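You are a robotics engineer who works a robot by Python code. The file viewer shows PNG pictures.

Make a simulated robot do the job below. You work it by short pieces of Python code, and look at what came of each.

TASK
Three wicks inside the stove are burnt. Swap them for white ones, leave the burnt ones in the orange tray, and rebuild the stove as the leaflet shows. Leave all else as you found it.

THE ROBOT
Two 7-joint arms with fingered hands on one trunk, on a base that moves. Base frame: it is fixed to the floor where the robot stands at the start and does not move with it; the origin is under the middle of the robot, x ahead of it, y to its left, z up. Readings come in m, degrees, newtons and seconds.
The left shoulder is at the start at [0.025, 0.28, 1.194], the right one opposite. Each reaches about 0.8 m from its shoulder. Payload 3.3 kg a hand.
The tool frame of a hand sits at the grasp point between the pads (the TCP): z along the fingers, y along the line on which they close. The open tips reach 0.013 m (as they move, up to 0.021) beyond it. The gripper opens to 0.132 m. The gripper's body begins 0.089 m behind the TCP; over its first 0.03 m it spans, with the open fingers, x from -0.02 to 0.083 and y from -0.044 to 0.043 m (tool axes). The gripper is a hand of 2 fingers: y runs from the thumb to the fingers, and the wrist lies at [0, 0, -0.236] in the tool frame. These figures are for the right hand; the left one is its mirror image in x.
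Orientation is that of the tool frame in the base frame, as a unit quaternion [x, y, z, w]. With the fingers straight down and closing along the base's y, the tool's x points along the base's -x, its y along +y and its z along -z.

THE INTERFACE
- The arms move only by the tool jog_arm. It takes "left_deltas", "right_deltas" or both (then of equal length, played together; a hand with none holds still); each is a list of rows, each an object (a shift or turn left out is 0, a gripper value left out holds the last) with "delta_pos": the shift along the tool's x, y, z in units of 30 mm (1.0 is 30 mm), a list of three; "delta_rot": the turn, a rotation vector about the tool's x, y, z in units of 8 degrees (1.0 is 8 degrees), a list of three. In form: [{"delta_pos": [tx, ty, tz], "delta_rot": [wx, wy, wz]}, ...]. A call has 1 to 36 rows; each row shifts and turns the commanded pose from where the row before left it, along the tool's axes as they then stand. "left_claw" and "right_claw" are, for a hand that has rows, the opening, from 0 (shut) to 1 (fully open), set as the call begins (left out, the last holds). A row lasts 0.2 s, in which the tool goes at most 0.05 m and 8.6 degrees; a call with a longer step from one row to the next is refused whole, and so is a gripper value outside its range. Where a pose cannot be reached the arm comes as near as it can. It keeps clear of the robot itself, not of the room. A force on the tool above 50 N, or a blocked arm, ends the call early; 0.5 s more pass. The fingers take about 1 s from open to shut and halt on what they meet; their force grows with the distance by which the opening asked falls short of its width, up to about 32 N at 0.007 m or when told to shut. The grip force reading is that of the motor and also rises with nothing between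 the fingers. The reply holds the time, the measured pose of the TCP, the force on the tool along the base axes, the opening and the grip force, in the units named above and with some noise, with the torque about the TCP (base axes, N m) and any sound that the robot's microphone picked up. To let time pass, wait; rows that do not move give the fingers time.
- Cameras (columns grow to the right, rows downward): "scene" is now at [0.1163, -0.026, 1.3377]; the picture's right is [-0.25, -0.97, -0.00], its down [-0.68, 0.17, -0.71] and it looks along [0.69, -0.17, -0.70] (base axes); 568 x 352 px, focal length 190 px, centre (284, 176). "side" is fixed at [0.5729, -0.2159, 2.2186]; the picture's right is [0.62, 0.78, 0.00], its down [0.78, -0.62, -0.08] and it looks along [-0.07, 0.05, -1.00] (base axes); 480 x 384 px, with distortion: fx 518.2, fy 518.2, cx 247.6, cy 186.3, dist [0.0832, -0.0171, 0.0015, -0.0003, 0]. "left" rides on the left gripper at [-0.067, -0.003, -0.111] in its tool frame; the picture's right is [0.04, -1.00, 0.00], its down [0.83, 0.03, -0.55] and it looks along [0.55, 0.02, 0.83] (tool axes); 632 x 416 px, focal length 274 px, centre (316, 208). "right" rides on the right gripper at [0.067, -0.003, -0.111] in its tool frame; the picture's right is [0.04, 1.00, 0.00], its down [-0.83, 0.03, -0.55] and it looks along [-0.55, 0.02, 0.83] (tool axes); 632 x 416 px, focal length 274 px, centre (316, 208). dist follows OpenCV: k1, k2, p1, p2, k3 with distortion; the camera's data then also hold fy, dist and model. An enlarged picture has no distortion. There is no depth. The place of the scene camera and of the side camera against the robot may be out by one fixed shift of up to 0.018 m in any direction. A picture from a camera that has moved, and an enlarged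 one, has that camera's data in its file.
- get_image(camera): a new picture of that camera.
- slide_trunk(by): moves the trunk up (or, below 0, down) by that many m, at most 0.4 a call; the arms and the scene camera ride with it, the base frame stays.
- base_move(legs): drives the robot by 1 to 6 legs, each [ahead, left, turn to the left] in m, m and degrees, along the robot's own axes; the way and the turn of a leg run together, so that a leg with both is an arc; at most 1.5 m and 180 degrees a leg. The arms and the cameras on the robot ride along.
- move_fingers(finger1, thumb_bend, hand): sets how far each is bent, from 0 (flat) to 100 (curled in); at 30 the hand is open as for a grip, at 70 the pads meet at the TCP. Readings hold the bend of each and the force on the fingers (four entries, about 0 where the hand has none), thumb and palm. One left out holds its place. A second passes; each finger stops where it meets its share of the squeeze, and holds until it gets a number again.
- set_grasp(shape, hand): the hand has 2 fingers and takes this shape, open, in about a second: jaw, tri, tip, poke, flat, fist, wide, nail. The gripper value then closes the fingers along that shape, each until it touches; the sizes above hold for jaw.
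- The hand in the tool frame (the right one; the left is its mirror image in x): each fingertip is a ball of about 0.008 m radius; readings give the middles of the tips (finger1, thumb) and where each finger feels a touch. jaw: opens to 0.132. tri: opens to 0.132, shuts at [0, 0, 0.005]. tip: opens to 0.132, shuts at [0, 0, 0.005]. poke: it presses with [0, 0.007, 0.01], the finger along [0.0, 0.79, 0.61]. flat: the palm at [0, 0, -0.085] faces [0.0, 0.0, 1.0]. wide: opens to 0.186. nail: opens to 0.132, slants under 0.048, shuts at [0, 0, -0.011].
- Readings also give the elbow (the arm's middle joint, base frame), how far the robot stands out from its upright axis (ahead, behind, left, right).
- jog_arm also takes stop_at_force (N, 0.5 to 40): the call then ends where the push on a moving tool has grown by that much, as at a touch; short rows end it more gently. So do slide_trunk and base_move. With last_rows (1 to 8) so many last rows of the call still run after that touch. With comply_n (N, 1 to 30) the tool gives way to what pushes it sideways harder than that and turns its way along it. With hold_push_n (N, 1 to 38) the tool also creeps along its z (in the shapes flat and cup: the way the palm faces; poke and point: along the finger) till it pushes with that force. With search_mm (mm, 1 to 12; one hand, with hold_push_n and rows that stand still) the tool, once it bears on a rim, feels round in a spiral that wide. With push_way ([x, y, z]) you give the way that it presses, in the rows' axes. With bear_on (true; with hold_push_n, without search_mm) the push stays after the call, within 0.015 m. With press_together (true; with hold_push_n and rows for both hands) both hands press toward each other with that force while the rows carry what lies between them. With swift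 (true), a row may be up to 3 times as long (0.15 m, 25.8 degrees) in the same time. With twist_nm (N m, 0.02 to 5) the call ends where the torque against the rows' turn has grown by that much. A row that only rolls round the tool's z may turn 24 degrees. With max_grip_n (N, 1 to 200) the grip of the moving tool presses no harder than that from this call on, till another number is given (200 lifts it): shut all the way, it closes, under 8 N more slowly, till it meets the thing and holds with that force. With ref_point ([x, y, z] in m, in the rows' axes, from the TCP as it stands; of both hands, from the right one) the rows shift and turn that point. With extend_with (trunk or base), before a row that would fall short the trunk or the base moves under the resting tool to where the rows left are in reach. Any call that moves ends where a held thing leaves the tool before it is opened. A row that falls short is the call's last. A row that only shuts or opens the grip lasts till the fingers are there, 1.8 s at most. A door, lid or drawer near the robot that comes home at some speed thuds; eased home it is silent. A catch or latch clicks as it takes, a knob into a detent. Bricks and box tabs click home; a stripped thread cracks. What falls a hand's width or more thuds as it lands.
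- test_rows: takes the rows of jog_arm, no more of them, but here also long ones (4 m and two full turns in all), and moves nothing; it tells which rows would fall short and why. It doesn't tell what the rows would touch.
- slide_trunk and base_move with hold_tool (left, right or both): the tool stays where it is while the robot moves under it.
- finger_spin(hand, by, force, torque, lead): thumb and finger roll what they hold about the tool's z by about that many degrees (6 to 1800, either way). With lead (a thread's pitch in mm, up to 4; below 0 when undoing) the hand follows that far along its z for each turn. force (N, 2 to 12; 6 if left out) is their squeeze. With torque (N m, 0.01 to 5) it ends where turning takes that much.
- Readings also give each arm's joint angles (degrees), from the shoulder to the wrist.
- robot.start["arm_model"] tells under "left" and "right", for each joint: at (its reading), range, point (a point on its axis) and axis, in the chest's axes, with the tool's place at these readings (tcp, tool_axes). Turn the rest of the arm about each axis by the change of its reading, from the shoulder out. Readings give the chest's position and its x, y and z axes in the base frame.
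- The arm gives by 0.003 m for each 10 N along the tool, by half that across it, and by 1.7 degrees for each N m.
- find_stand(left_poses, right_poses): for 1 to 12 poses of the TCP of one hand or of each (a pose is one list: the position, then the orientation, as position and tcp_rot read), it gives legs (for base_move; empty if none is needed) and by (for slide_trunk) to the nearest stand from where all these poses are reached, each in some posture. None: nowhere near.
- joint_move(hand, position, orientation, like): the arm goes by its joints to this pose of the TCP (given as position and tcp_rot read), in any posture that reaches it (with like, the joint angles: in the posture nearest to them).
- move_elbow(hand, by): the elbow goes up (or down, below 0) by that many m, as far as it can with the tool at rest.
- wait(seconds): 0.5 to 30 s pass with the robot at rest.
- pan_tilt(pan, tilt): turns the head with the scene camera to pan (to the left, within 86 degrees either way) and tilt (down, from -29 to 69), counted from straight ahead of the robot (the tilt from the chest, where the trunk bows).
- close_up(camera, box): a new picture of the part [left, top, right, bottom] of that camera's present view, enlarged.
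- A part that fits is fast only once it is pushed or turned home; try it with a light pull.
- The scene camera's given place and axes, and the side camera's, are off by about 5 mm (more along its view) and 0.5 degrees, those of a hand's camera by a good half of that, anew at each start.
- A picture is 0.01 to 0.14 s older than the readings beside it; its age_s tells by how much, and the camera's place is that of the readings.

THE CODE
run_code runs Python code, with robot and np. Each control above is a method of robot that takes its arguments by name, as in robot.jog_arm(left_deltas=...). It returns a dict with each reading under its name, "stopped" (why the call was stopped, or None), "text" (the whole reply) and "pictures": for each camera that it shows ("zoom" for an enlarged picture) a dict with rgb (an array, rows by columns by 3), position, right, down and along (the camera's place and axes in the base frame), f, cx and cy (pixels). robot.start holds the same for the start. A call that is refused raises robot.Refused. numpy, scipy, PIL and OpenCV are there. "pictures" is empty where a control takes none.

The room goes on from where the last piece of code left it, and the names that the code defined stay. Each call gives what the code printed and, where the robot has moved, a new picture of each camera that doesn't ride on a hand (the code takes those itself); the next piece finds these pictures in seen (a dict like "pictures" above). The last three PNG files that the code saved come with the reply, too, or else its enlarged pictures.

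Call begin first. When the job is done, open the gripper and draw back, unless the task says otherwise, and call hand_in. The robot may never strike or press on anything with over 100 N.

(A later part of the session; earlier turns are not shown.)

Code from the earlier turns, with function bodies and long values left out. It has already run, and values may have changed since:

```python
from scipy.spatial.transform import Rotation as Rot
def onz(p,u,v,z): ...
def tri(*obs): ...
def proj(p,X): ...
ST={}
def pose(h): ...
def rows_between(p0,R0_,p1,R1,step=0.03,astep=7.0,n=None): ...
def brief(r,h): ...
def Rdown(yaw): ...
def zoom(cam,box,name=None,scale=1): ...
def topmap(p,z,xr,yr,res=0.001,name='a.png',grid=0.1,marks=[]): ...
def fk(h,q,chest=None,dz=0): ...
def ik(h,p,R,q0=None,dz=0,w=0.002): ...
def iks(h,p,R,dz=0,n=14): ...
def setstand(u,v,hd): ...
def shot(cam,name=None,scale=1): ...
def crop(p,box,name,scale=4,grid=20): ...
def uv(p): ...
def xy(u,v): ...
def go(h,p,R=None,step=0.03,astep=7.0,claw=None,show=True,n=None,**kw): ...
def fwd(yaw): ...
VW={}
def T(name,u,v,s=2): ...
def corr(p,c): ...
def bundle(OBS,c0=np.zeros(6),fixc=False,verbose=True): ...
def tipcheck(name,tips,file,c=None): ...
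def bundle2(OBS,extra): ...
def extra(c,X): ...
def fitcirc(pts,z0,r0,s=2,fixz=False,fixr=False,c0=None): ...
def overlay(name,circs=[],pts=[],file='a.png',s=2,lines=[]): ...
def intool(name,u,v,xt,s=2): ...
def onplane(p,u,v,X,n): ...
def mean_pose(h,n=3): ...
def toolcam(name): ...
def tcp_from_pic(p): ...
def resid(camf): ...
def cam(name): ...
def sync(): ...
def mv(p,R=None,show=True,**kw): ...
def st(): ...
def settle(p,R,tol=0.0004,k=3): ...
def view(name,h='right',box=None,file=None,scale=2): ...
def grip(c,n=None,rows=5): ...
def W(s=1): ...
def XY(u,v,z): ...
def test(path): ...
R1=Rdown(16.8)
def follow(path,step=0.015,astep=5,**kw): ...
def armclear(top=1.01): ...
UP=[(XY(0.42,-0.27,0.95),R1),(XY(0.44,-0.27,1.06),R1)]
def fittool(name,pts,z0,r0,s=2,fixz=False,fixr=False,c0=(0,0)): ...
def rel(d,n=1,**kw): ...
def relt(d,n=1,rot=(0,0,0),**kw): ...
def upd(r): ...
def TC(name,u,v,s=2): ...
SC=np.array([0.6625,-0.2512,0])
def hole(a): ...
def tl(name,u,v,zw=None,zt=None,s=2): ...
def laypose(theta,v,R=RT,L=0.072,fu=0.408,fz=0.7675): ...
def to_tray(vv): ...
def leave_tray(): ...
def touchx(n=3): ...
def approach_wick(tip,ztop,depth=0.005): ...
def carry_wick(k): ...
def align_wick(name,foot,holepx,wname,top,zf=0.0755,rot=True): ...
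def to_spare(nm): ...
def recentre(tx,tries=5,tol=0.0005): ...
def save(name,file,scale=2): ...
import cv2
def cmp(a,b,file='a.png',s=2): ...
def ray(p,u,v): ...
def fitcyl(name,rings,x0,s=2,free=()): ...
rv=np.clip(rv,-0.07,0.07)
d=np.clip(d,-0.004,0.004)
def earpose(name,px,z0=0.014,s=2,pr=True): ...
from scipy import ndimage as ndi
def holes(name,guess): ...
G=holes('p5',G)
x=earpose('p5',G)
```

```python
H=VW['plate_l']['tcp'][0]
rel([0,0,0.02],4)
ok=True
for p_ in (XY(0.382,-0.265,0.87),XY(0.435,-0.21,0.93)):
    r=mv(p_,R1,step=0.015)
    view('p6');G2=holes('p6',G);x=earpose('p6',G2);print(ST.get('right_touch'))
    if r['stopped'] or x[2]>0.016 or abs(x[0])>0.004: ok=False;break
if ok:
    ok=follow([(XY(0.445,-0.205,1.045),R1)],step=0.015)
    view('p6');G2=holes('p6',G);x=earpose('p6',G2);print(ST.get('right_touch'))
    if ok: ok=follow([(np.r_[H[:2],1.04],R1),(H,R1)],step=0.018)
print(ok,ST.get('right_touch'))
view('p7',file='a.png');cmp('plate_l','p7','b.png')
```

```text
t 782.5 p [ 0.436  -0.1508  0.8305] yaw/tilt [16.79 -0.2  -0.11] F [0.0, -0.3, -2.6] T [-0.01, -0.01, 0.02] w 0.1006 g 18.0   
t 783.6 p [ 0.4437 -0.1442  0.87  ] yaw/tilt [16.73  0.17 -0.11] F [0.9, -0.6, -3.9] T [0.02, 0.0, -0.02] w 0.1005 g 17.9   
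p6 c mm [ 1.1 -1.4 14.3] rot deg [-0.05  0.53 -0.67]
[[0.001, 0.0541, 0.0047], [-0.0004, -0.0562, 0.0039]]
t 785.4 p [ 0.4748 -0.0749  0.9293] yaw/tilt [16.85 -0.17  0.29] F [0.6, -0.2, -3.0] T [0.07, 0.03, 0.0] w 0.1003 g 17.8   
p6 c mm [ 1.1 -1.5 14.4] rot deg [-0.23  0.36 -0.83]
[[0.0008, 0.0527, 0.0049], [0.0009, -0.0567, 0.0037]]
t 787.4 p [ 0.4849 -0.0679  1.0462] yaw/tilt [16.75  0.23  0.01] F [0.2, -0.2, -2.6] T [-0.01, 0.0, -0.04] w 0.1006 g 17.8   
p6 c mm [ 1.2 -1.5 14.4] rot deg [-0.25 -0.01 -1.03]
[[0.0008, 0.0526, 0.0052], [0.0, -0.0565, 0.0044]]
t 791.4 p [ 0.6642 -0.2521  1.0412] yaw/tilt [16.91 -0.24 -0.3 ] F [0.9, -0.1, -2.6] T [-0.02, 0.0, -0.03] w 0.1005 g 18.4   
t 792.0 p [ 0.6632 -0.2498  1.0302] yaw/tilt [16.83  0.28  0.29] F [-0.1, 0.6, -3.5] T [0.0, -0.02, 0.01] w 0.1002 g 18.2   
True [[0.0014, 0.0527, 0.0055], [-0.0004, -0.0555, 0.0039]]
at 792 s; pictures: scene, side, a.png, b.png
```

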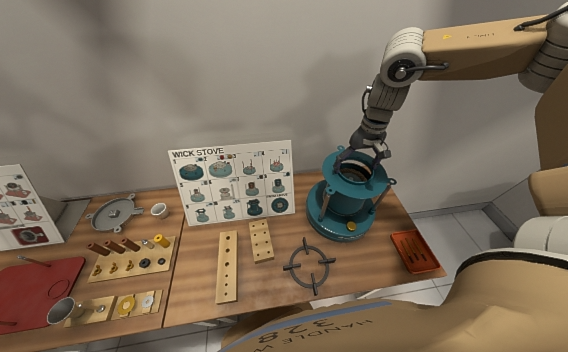

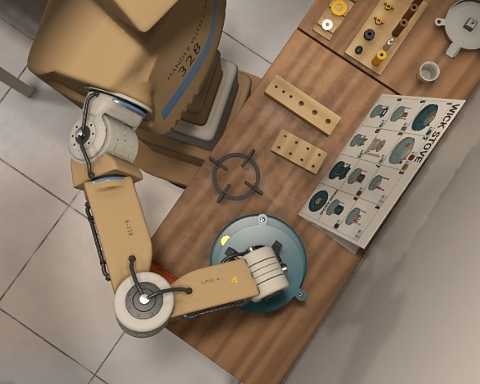

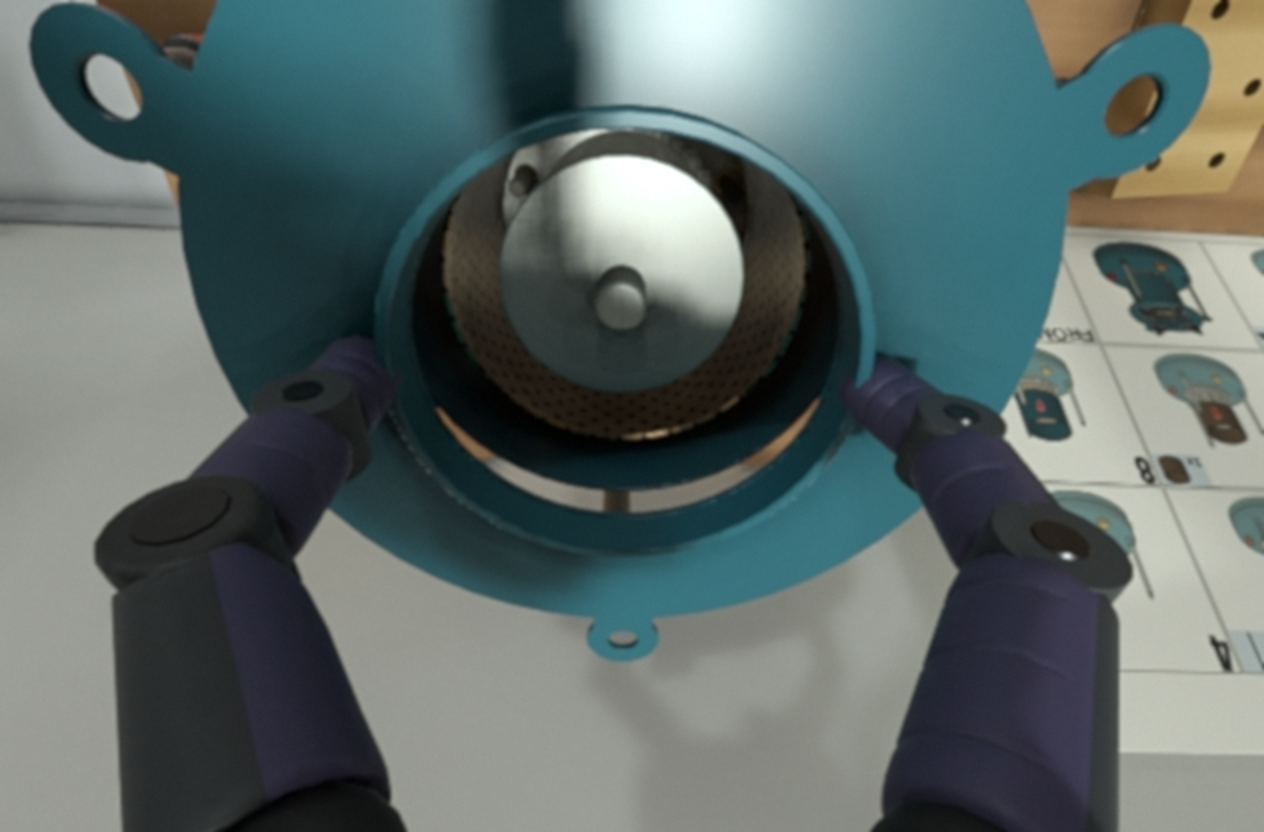

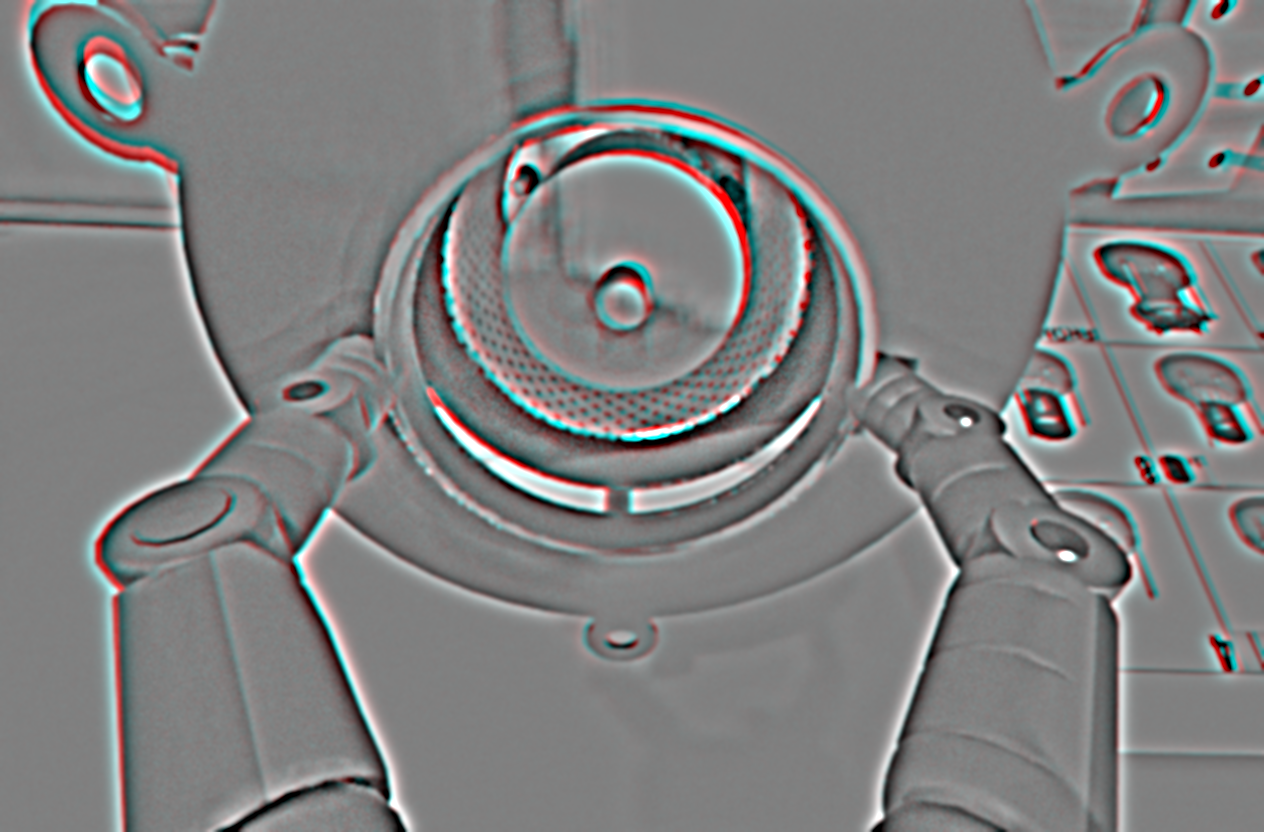

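```python
x=earpose('p7',[(112,86),(1133,105),(622,638)])
x0=earpose('plate_l',[(111,70),(1139,109),(618,638)])
xg=earpose('plate_g',[(103,70),(1142,115),(617,637)])
t,R=VW['p7']['tcp'];tg,Rg=VW['plate_g']['tcp'];tl_,Rl=VW['plate_l']['tcp']
cw=t+R.apply(x[:3]);Rw=R*Rot.from_rotvec(x[3:])
cg=0.5*(tg+Rg.apply(xg[:3])+tl_+Rl.apply(x0[:3]));Rgw=Rg*Rot.from_rotvec(xg[3:])
print('plate now',cw,'target',cg,'pins centre',(np.array(pA[:2])+pB[:2]+pC[:2])/3)
rv=(Rgw*Rw.inv()).as_rotvec();print('world rot needed',np.degrees(rv))
rvt=R.inv().apply([0,0,rv[2]])
d=cg-cw;d[2]=-0.007;print(d)
r=relt(R.inv().apply(d),3,rot=np.degrees(rvt),stop_at_force=2.5)
view('p8',file='a.png')
zoom('side',[245,205,315,310],'b.png',2);zoom('scene',[310,140,400,210],'c.png',2)
```

```text
p7 c mm [ 1.3 -1.  14.6] rot deg [-0.12 -0.31 -1.41]
plate_l c mm [ 2.2 -0.6 14.2] rot deg [-0.08 -0.45 -0.46]
plate_g c mm [ 1.8 -0.4 13.3] rot deg [ 0.43  0.33 -0.16]
Traceback (most recent call last):
  File "code160", line 7, in <module>
    print('plate now',cw,'target',cg,'pins centre',(np.array(pA[:2])+pB[:2]+pC[:2])/3)
                                                             ^^
NameError: name 'pA' is not defined
at 792 s; pictures: none, as the robot has not moved
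```

```python
print('plate now',cw,'target',cg)
rv=(Rgw*Rw.inv()).as_rotvec();print('world rot needed',np.degrees(rv))
rvt=R.inv().apply([0,0,rv[2]])
d=cg-cw;d[2]=-0.007;print(d)
r=relt(R.inv().apply(d),3,rot=np.degrees(rvt),stop_at_force=2.5)
view('p8',file='a.png')
zoom('side',[245,205,315,310],'b.png',2);zoom('scene',[310,140,400,210],'c.png',2)
```

```text
plate now [ 0.6622 -0.2511  1.0157] target [ 0.662  -0.2512  1.0069]
world rot needed [-0.7119  0.1296 -1.247 ]
[-0.0001 -0.0001 -0.007 ]
t 793.1 p [ 0.663  -0.249   1.0231] yaw/tilt [15.72  0.17  0.31] F [0.9, 0.3, -2.9] T [0.0, 0.01, 0.01] w 0.1001 g 18.1
at 793 s; pictures: scene, side, a.png, b.png, c.png
```

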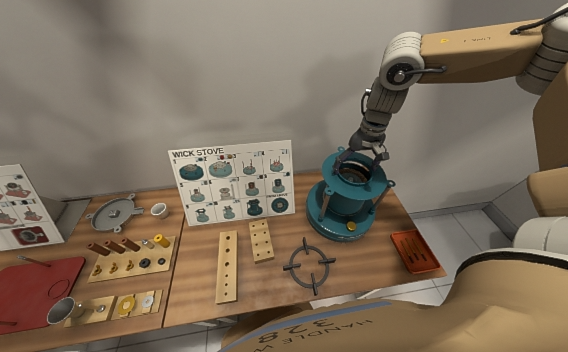

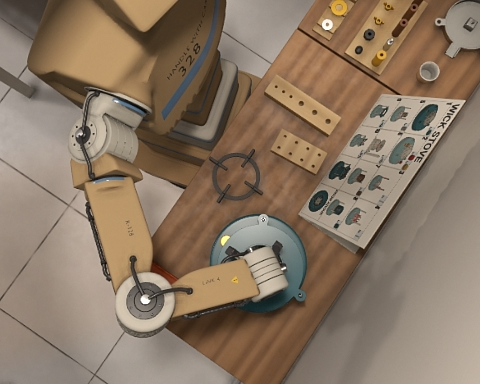

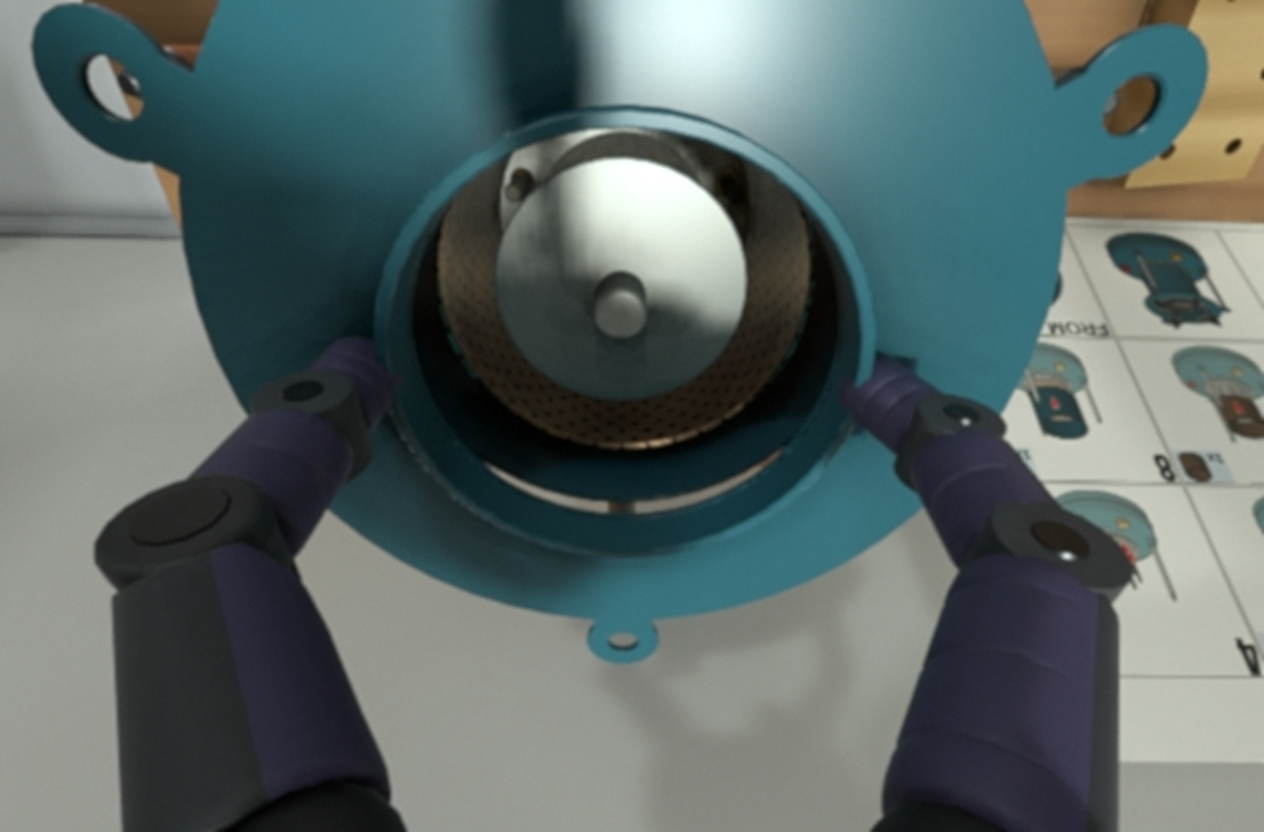

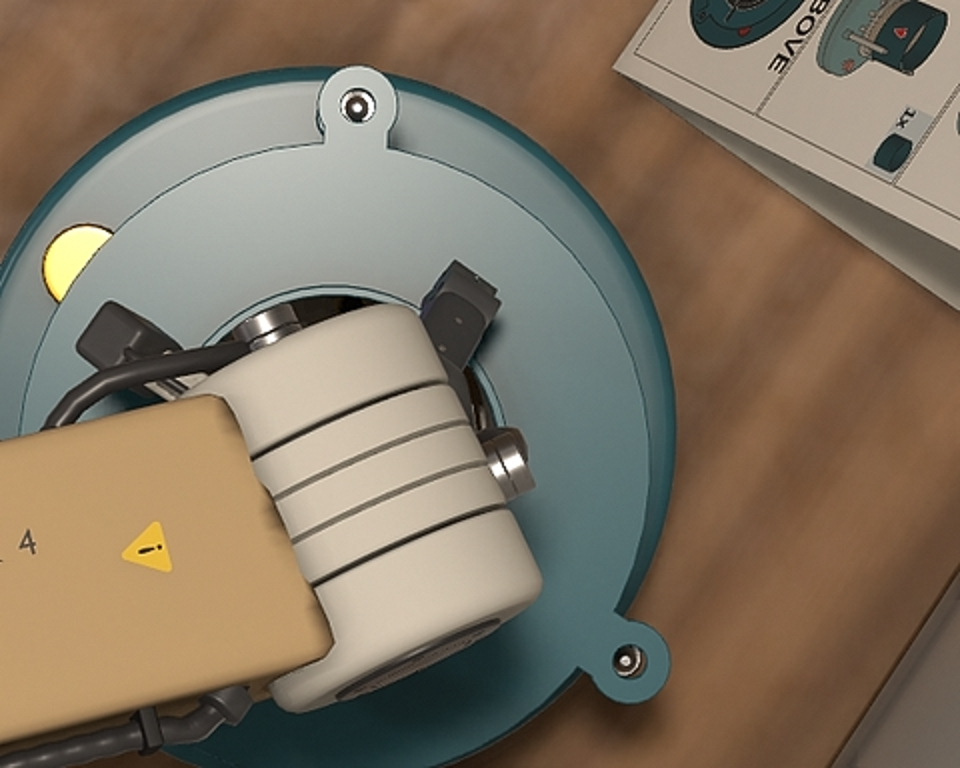

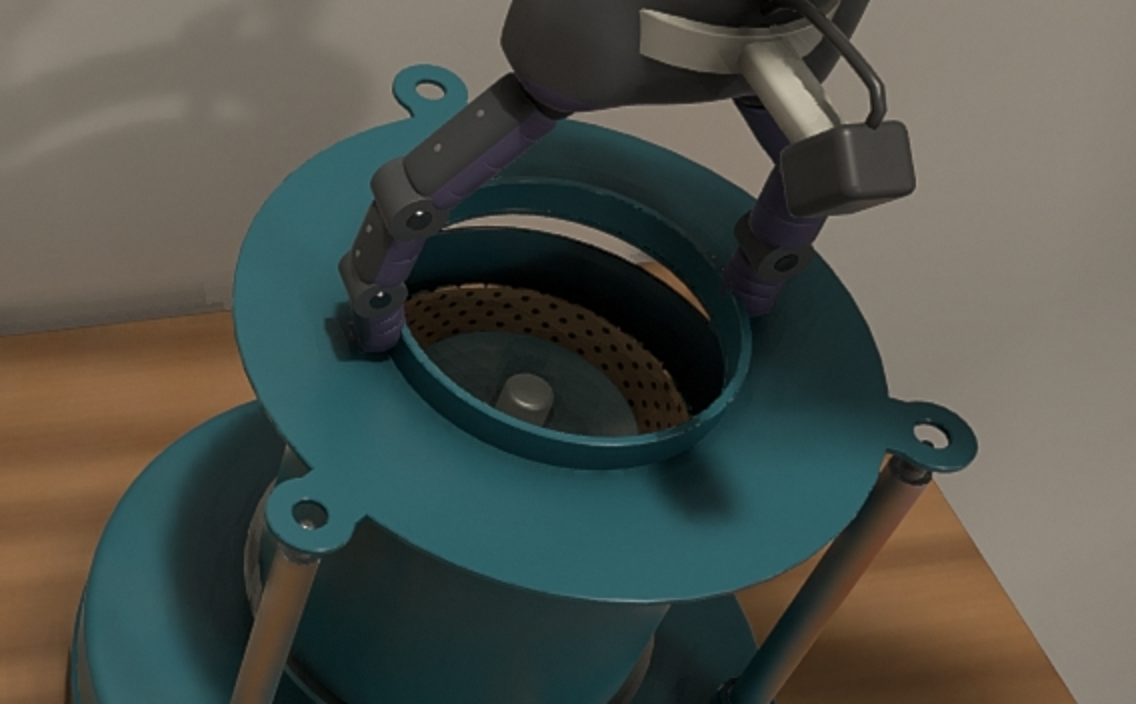

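```python
r=rel([0,0,-0.018],10,stop_at_force=4.5);W(0.5)
view('p9',file='a.png');cmp('plate_g','p9','b.png')
zoom('scene',[310,140,400,210],'c.png',2)
```

```text
t 795.9 p [ 0.6651 -0.2504  1.0089] yaw/tilt [15.69  0.13  0.23] F [-0.1, 0.3, -1.9] T [-0.05, -0.01, 0.0] w 0.0991 g 18.5 STOP stopped in row 10 (right hand): the force on the tool changed by as much as was asked; the commanded pose now lies on the row's line, as far along as the tool got  
t 796.4 p [ 0.6651 -0.2504  1.009 ] yaw/tilt [15.7   0.12  0.26] F [-0.5, -0.3, -2.1] T [-0.05, -0.02, 0.02] w 0.0991 g 18.0
at 796 s; pictures: scene, side, a.png, b.png, c.png
```

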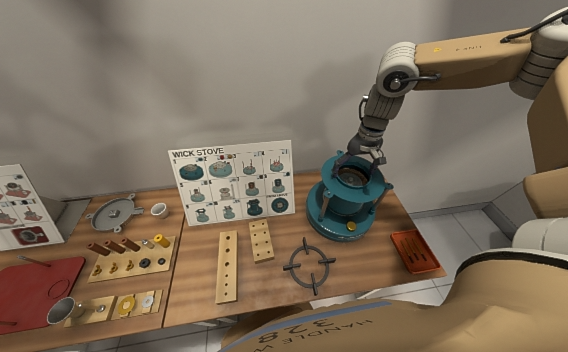

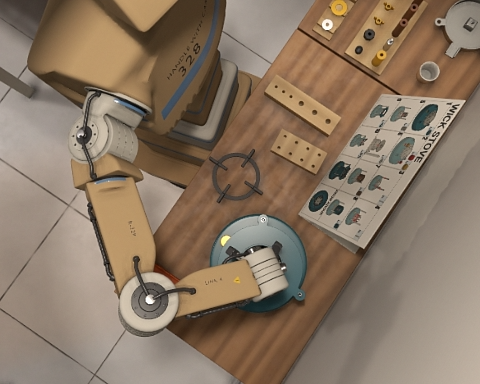

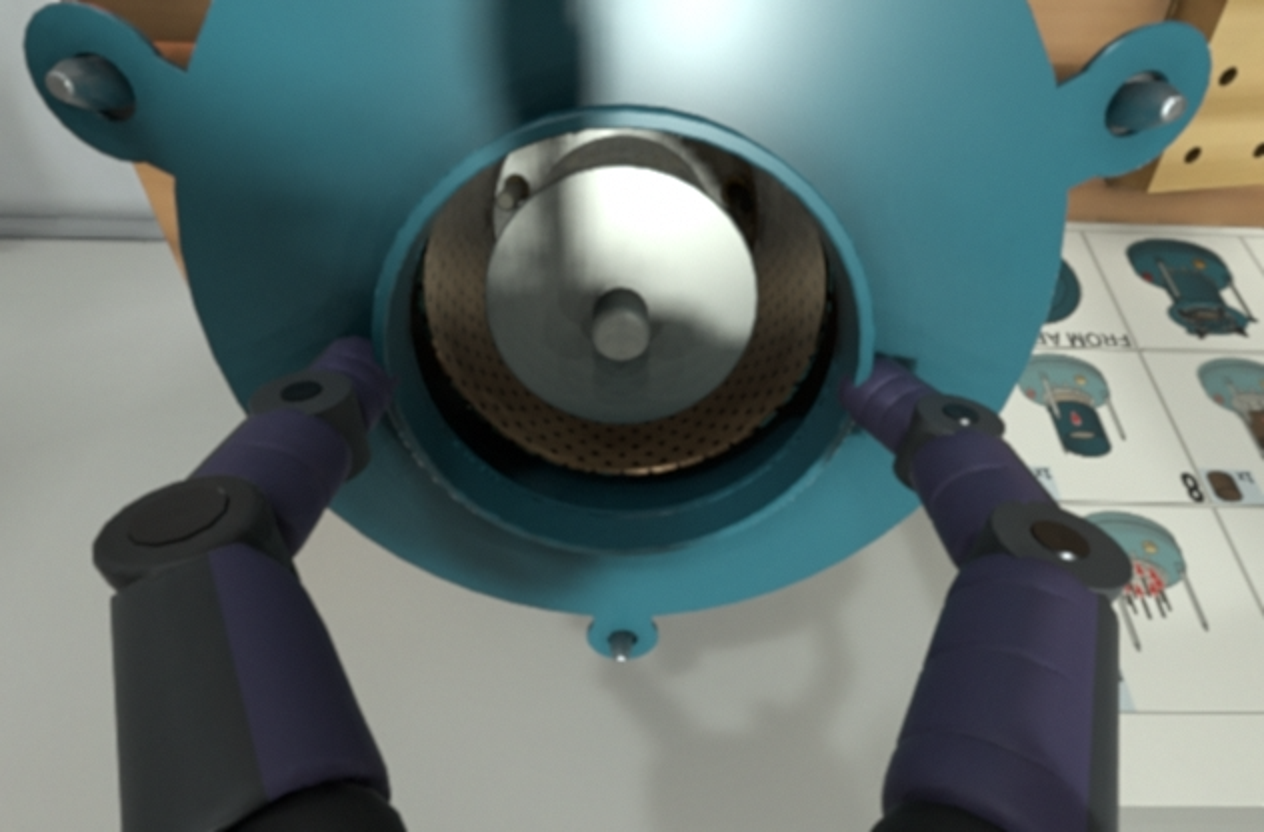

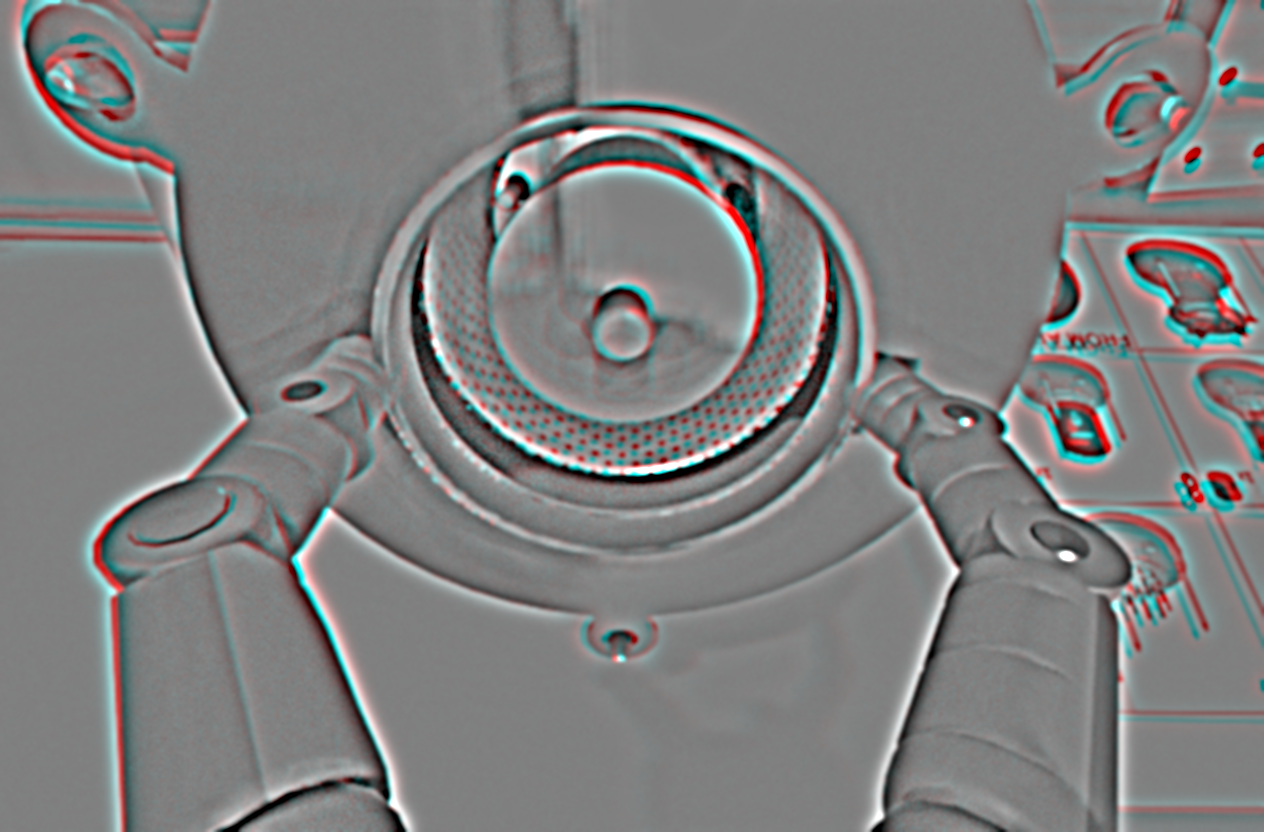

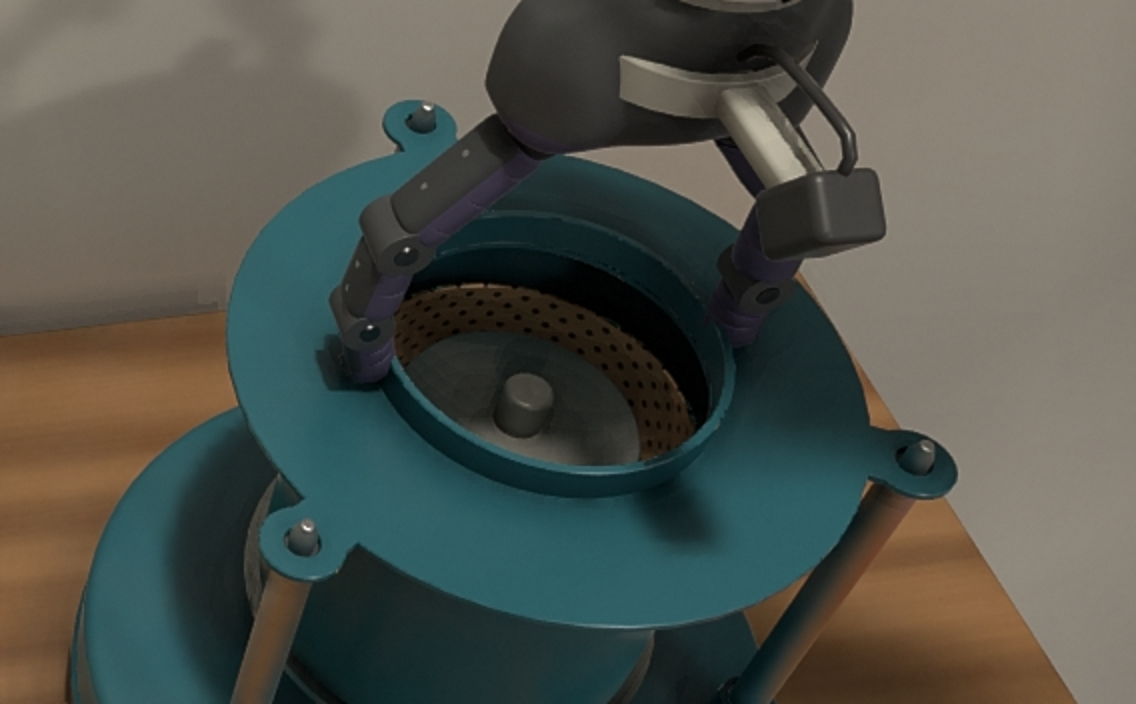

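```python
grip(0.95,None,4)
rel([0,0,0.045],8,stop_at_force=5);W(0.5)
view('p10',box=[107,0,525,275]);print(VW['p10']['f'],VW['p10']['cy'])
save('pan_g','a.png');save('pan_l','b.png');save('pan_p2','c.png')
```

```text
t 798.1 p [ 0.6625 -0.2501  1.0097] yaw/tilt [15.65  0.16  0.37] F [0.3, -0.7, 0.1] T [-0.01, -0.01, -0.01] w 0.125 g 0.1   
[[0.0, 0.0705, 0.0053], [-0.0003, -0.071, 0.005]] [0.1, 0.1, 0.0, 0.1, 0.0, 0.0]
t 800.2 p [ 0.6638 -0.2483  1.0547] yaw/tilt [15.63  0.01  0.41] F [0.1, 0.2, -1.4] T [0.0, -0.01, -0.02] w 0.125 g 0.0   
t 800.7 p [ 0.6637 -0.2484  1.0543] yaw/tilt [15.63  0.1   0.37] F [-0.2, -0.4, -0.7] T [0.02, 0.04, 0.01] w 0.125 g 0.1   
414.1 314.5
at 801 s; pictures: scene, side, a.png, b.png, c.png
```

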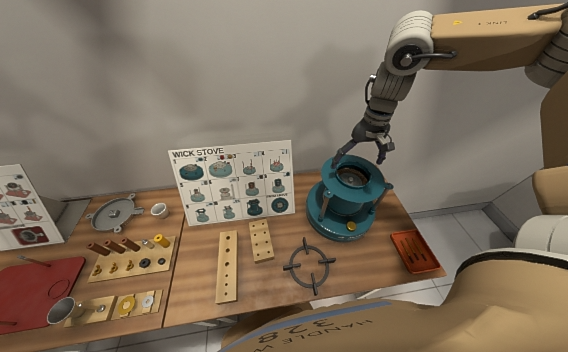

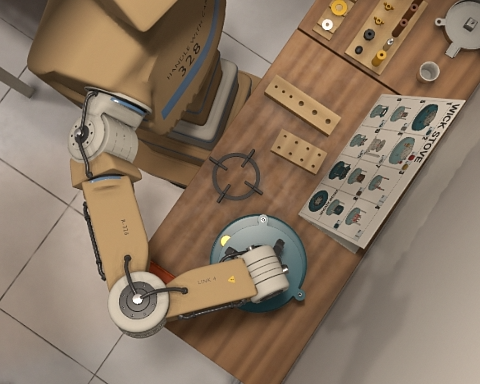

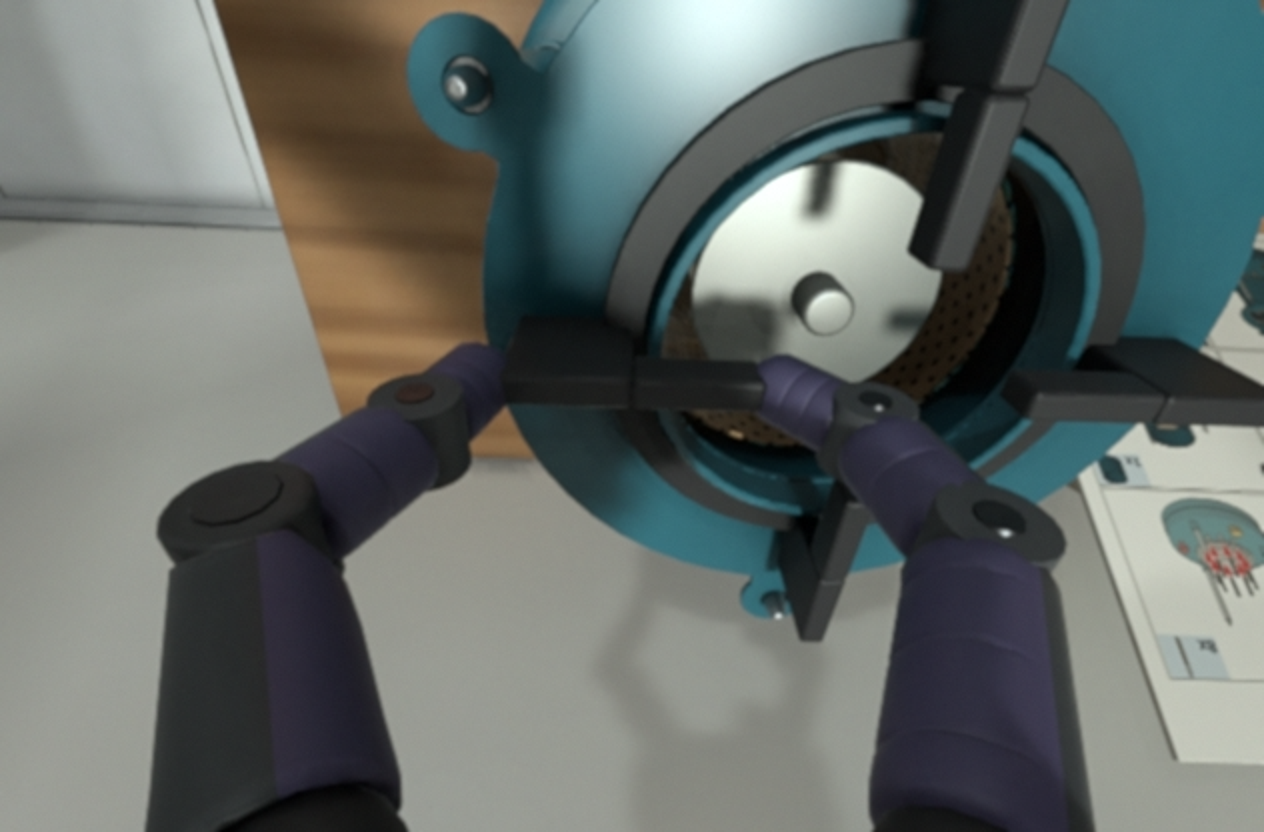

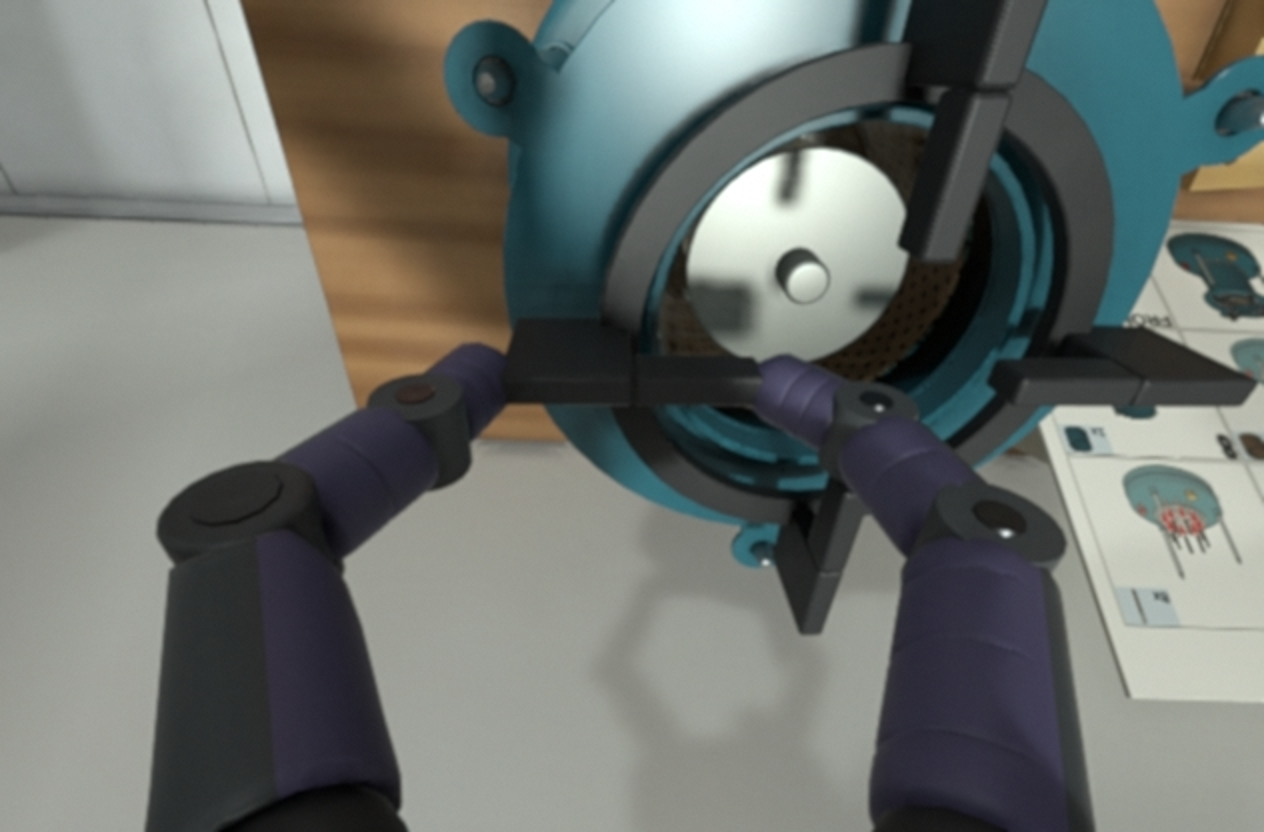

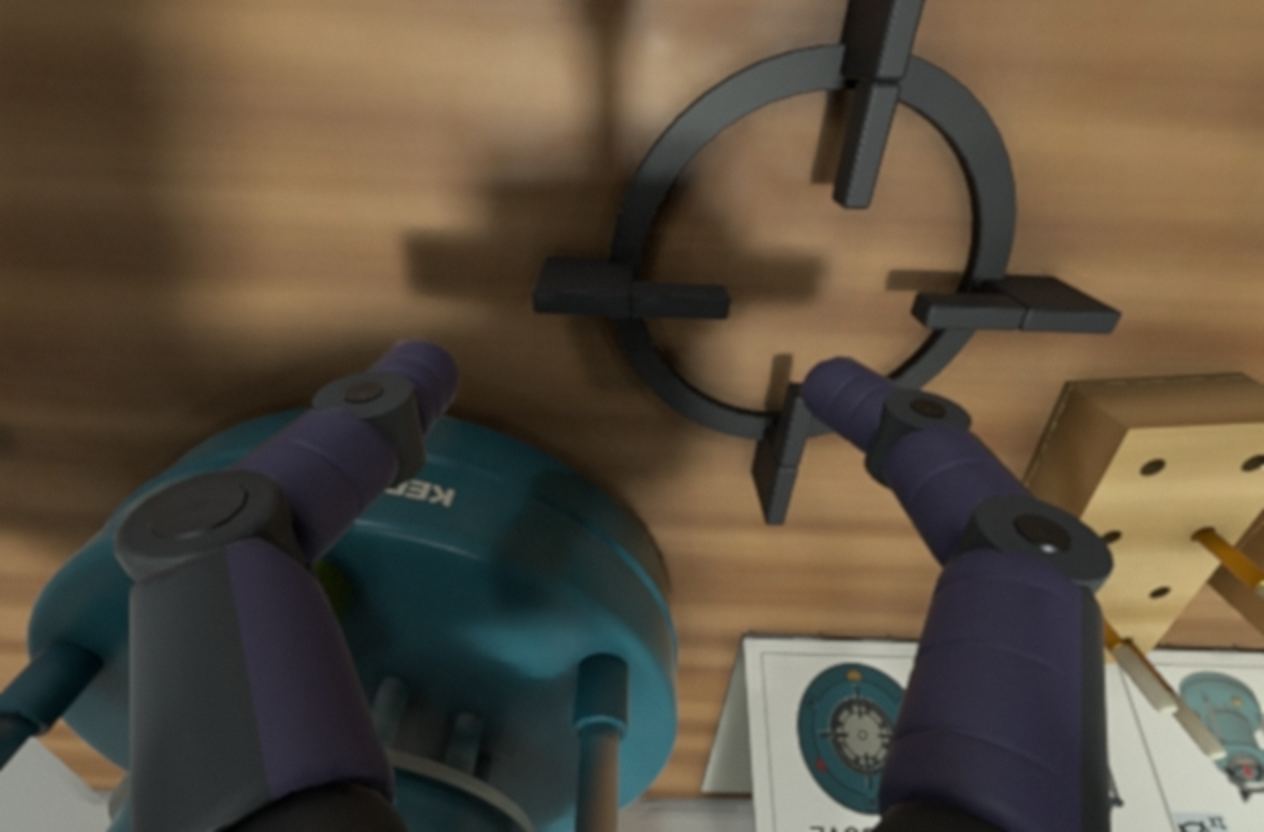

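```python
print(UP)
P=VW['pan_p2']['tcp'][0]
mv(np.r_[SC[:2],1.07],R1,claw=0.6)
path=[(XY(0.43,-0.26,1.065),R1),(XY(0.42,-0.27,0.95),R1),(XY(0.378,-0.329,0.86),R1),(P,R1)]
test(path)
ok=follow(path,step=0.02);W(0.5);armclear()
view('q0',file='a.png');cmp('pan_p2','q0','b.png')
zoom('scene',[278,232,340,300],'c.png',2)
```

```text
[(array([ 0.4799, -0.1379,  0.95  ]), Rotation.from_matrix(array([[-0.9573, -0.289 ,  0.    ],
                            [-0.289 ,  0.9573,  0.    ],
                            [-0.    ,  0.    , -1.    ]]))), (array([ 0.499 , -0.1322,  1.06  ]), Rotation.from_matrix(array([[-0.9573, -0.289 ,  0.    ],
                            [-0.289 ,  0.9573,  0.    ],
                            [-0.    ,  0.    , -1.    ]])))]
t 801.4 p [ 0.6618 -0.2506  1.0693] yaw/tilt [16.67 -0.17 -0.11] F [0.6, 0.3, -0.5] T [0.0, 0.04, -0.01] w 0.1019 g 0.0   
12 every row is in reach
right fingertips at the last pose, as now bent (base frame): [[0.445, -0.165, 0.839], [0.473, -0.259, 0.839]]
t 805.1 p [ 0.4885 -0.1274  1.0638] yaw/tilt [16.68  0.02 -0.25] F [-0.1, -0.3, 0.1] T [-0.02, -0.03, -0.02] w 0.0805 g 0.1   
t 806.8 p [ 0.4795 -0.1373  0.9513] yaw/tilt [16.72  0.21 -0.04] F [0.4, 0.2, 0.1] T [0.0, 0.01, -0.05] w 0.0805 g 0.0   
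t 808.5 p [ 0.4558 -0.2061  0.8592] yaw/tilt [16.68  0.28  0.07] F [0.4, 0.0, -0.2] T [0.02, 0.01, 0.02] w 0.0805 g 0.1   
t 809.0 p [ 0.4575 -0.2074  0.8443] yaw/tilt [17.14 -0.27 -0.04] F [0.1, 1.2, -0.1] T [-0.02, -0.01, 0.0] w 0.0805 g 0.0   
t 809.5 p [ 0.4573 -0.2075  0.8446] yaw/tilt [17.13 -0.31  0.01] F [-0.4, -0.2, -0.3] T [0.04, -0.01, -0.01] w 0.0805 g 0.0   
q [77.6, 38.9, -125.6, 124.3, -56.9, -32.0, 94.5] elbow [0.5825, -0.3351, 1.2509] axis distance to stove: forearm, wrist [np.float64(0.115), np.float64(0.088)]
at 810 s; pictures: scene, side, a.png, b.png, c.png
```

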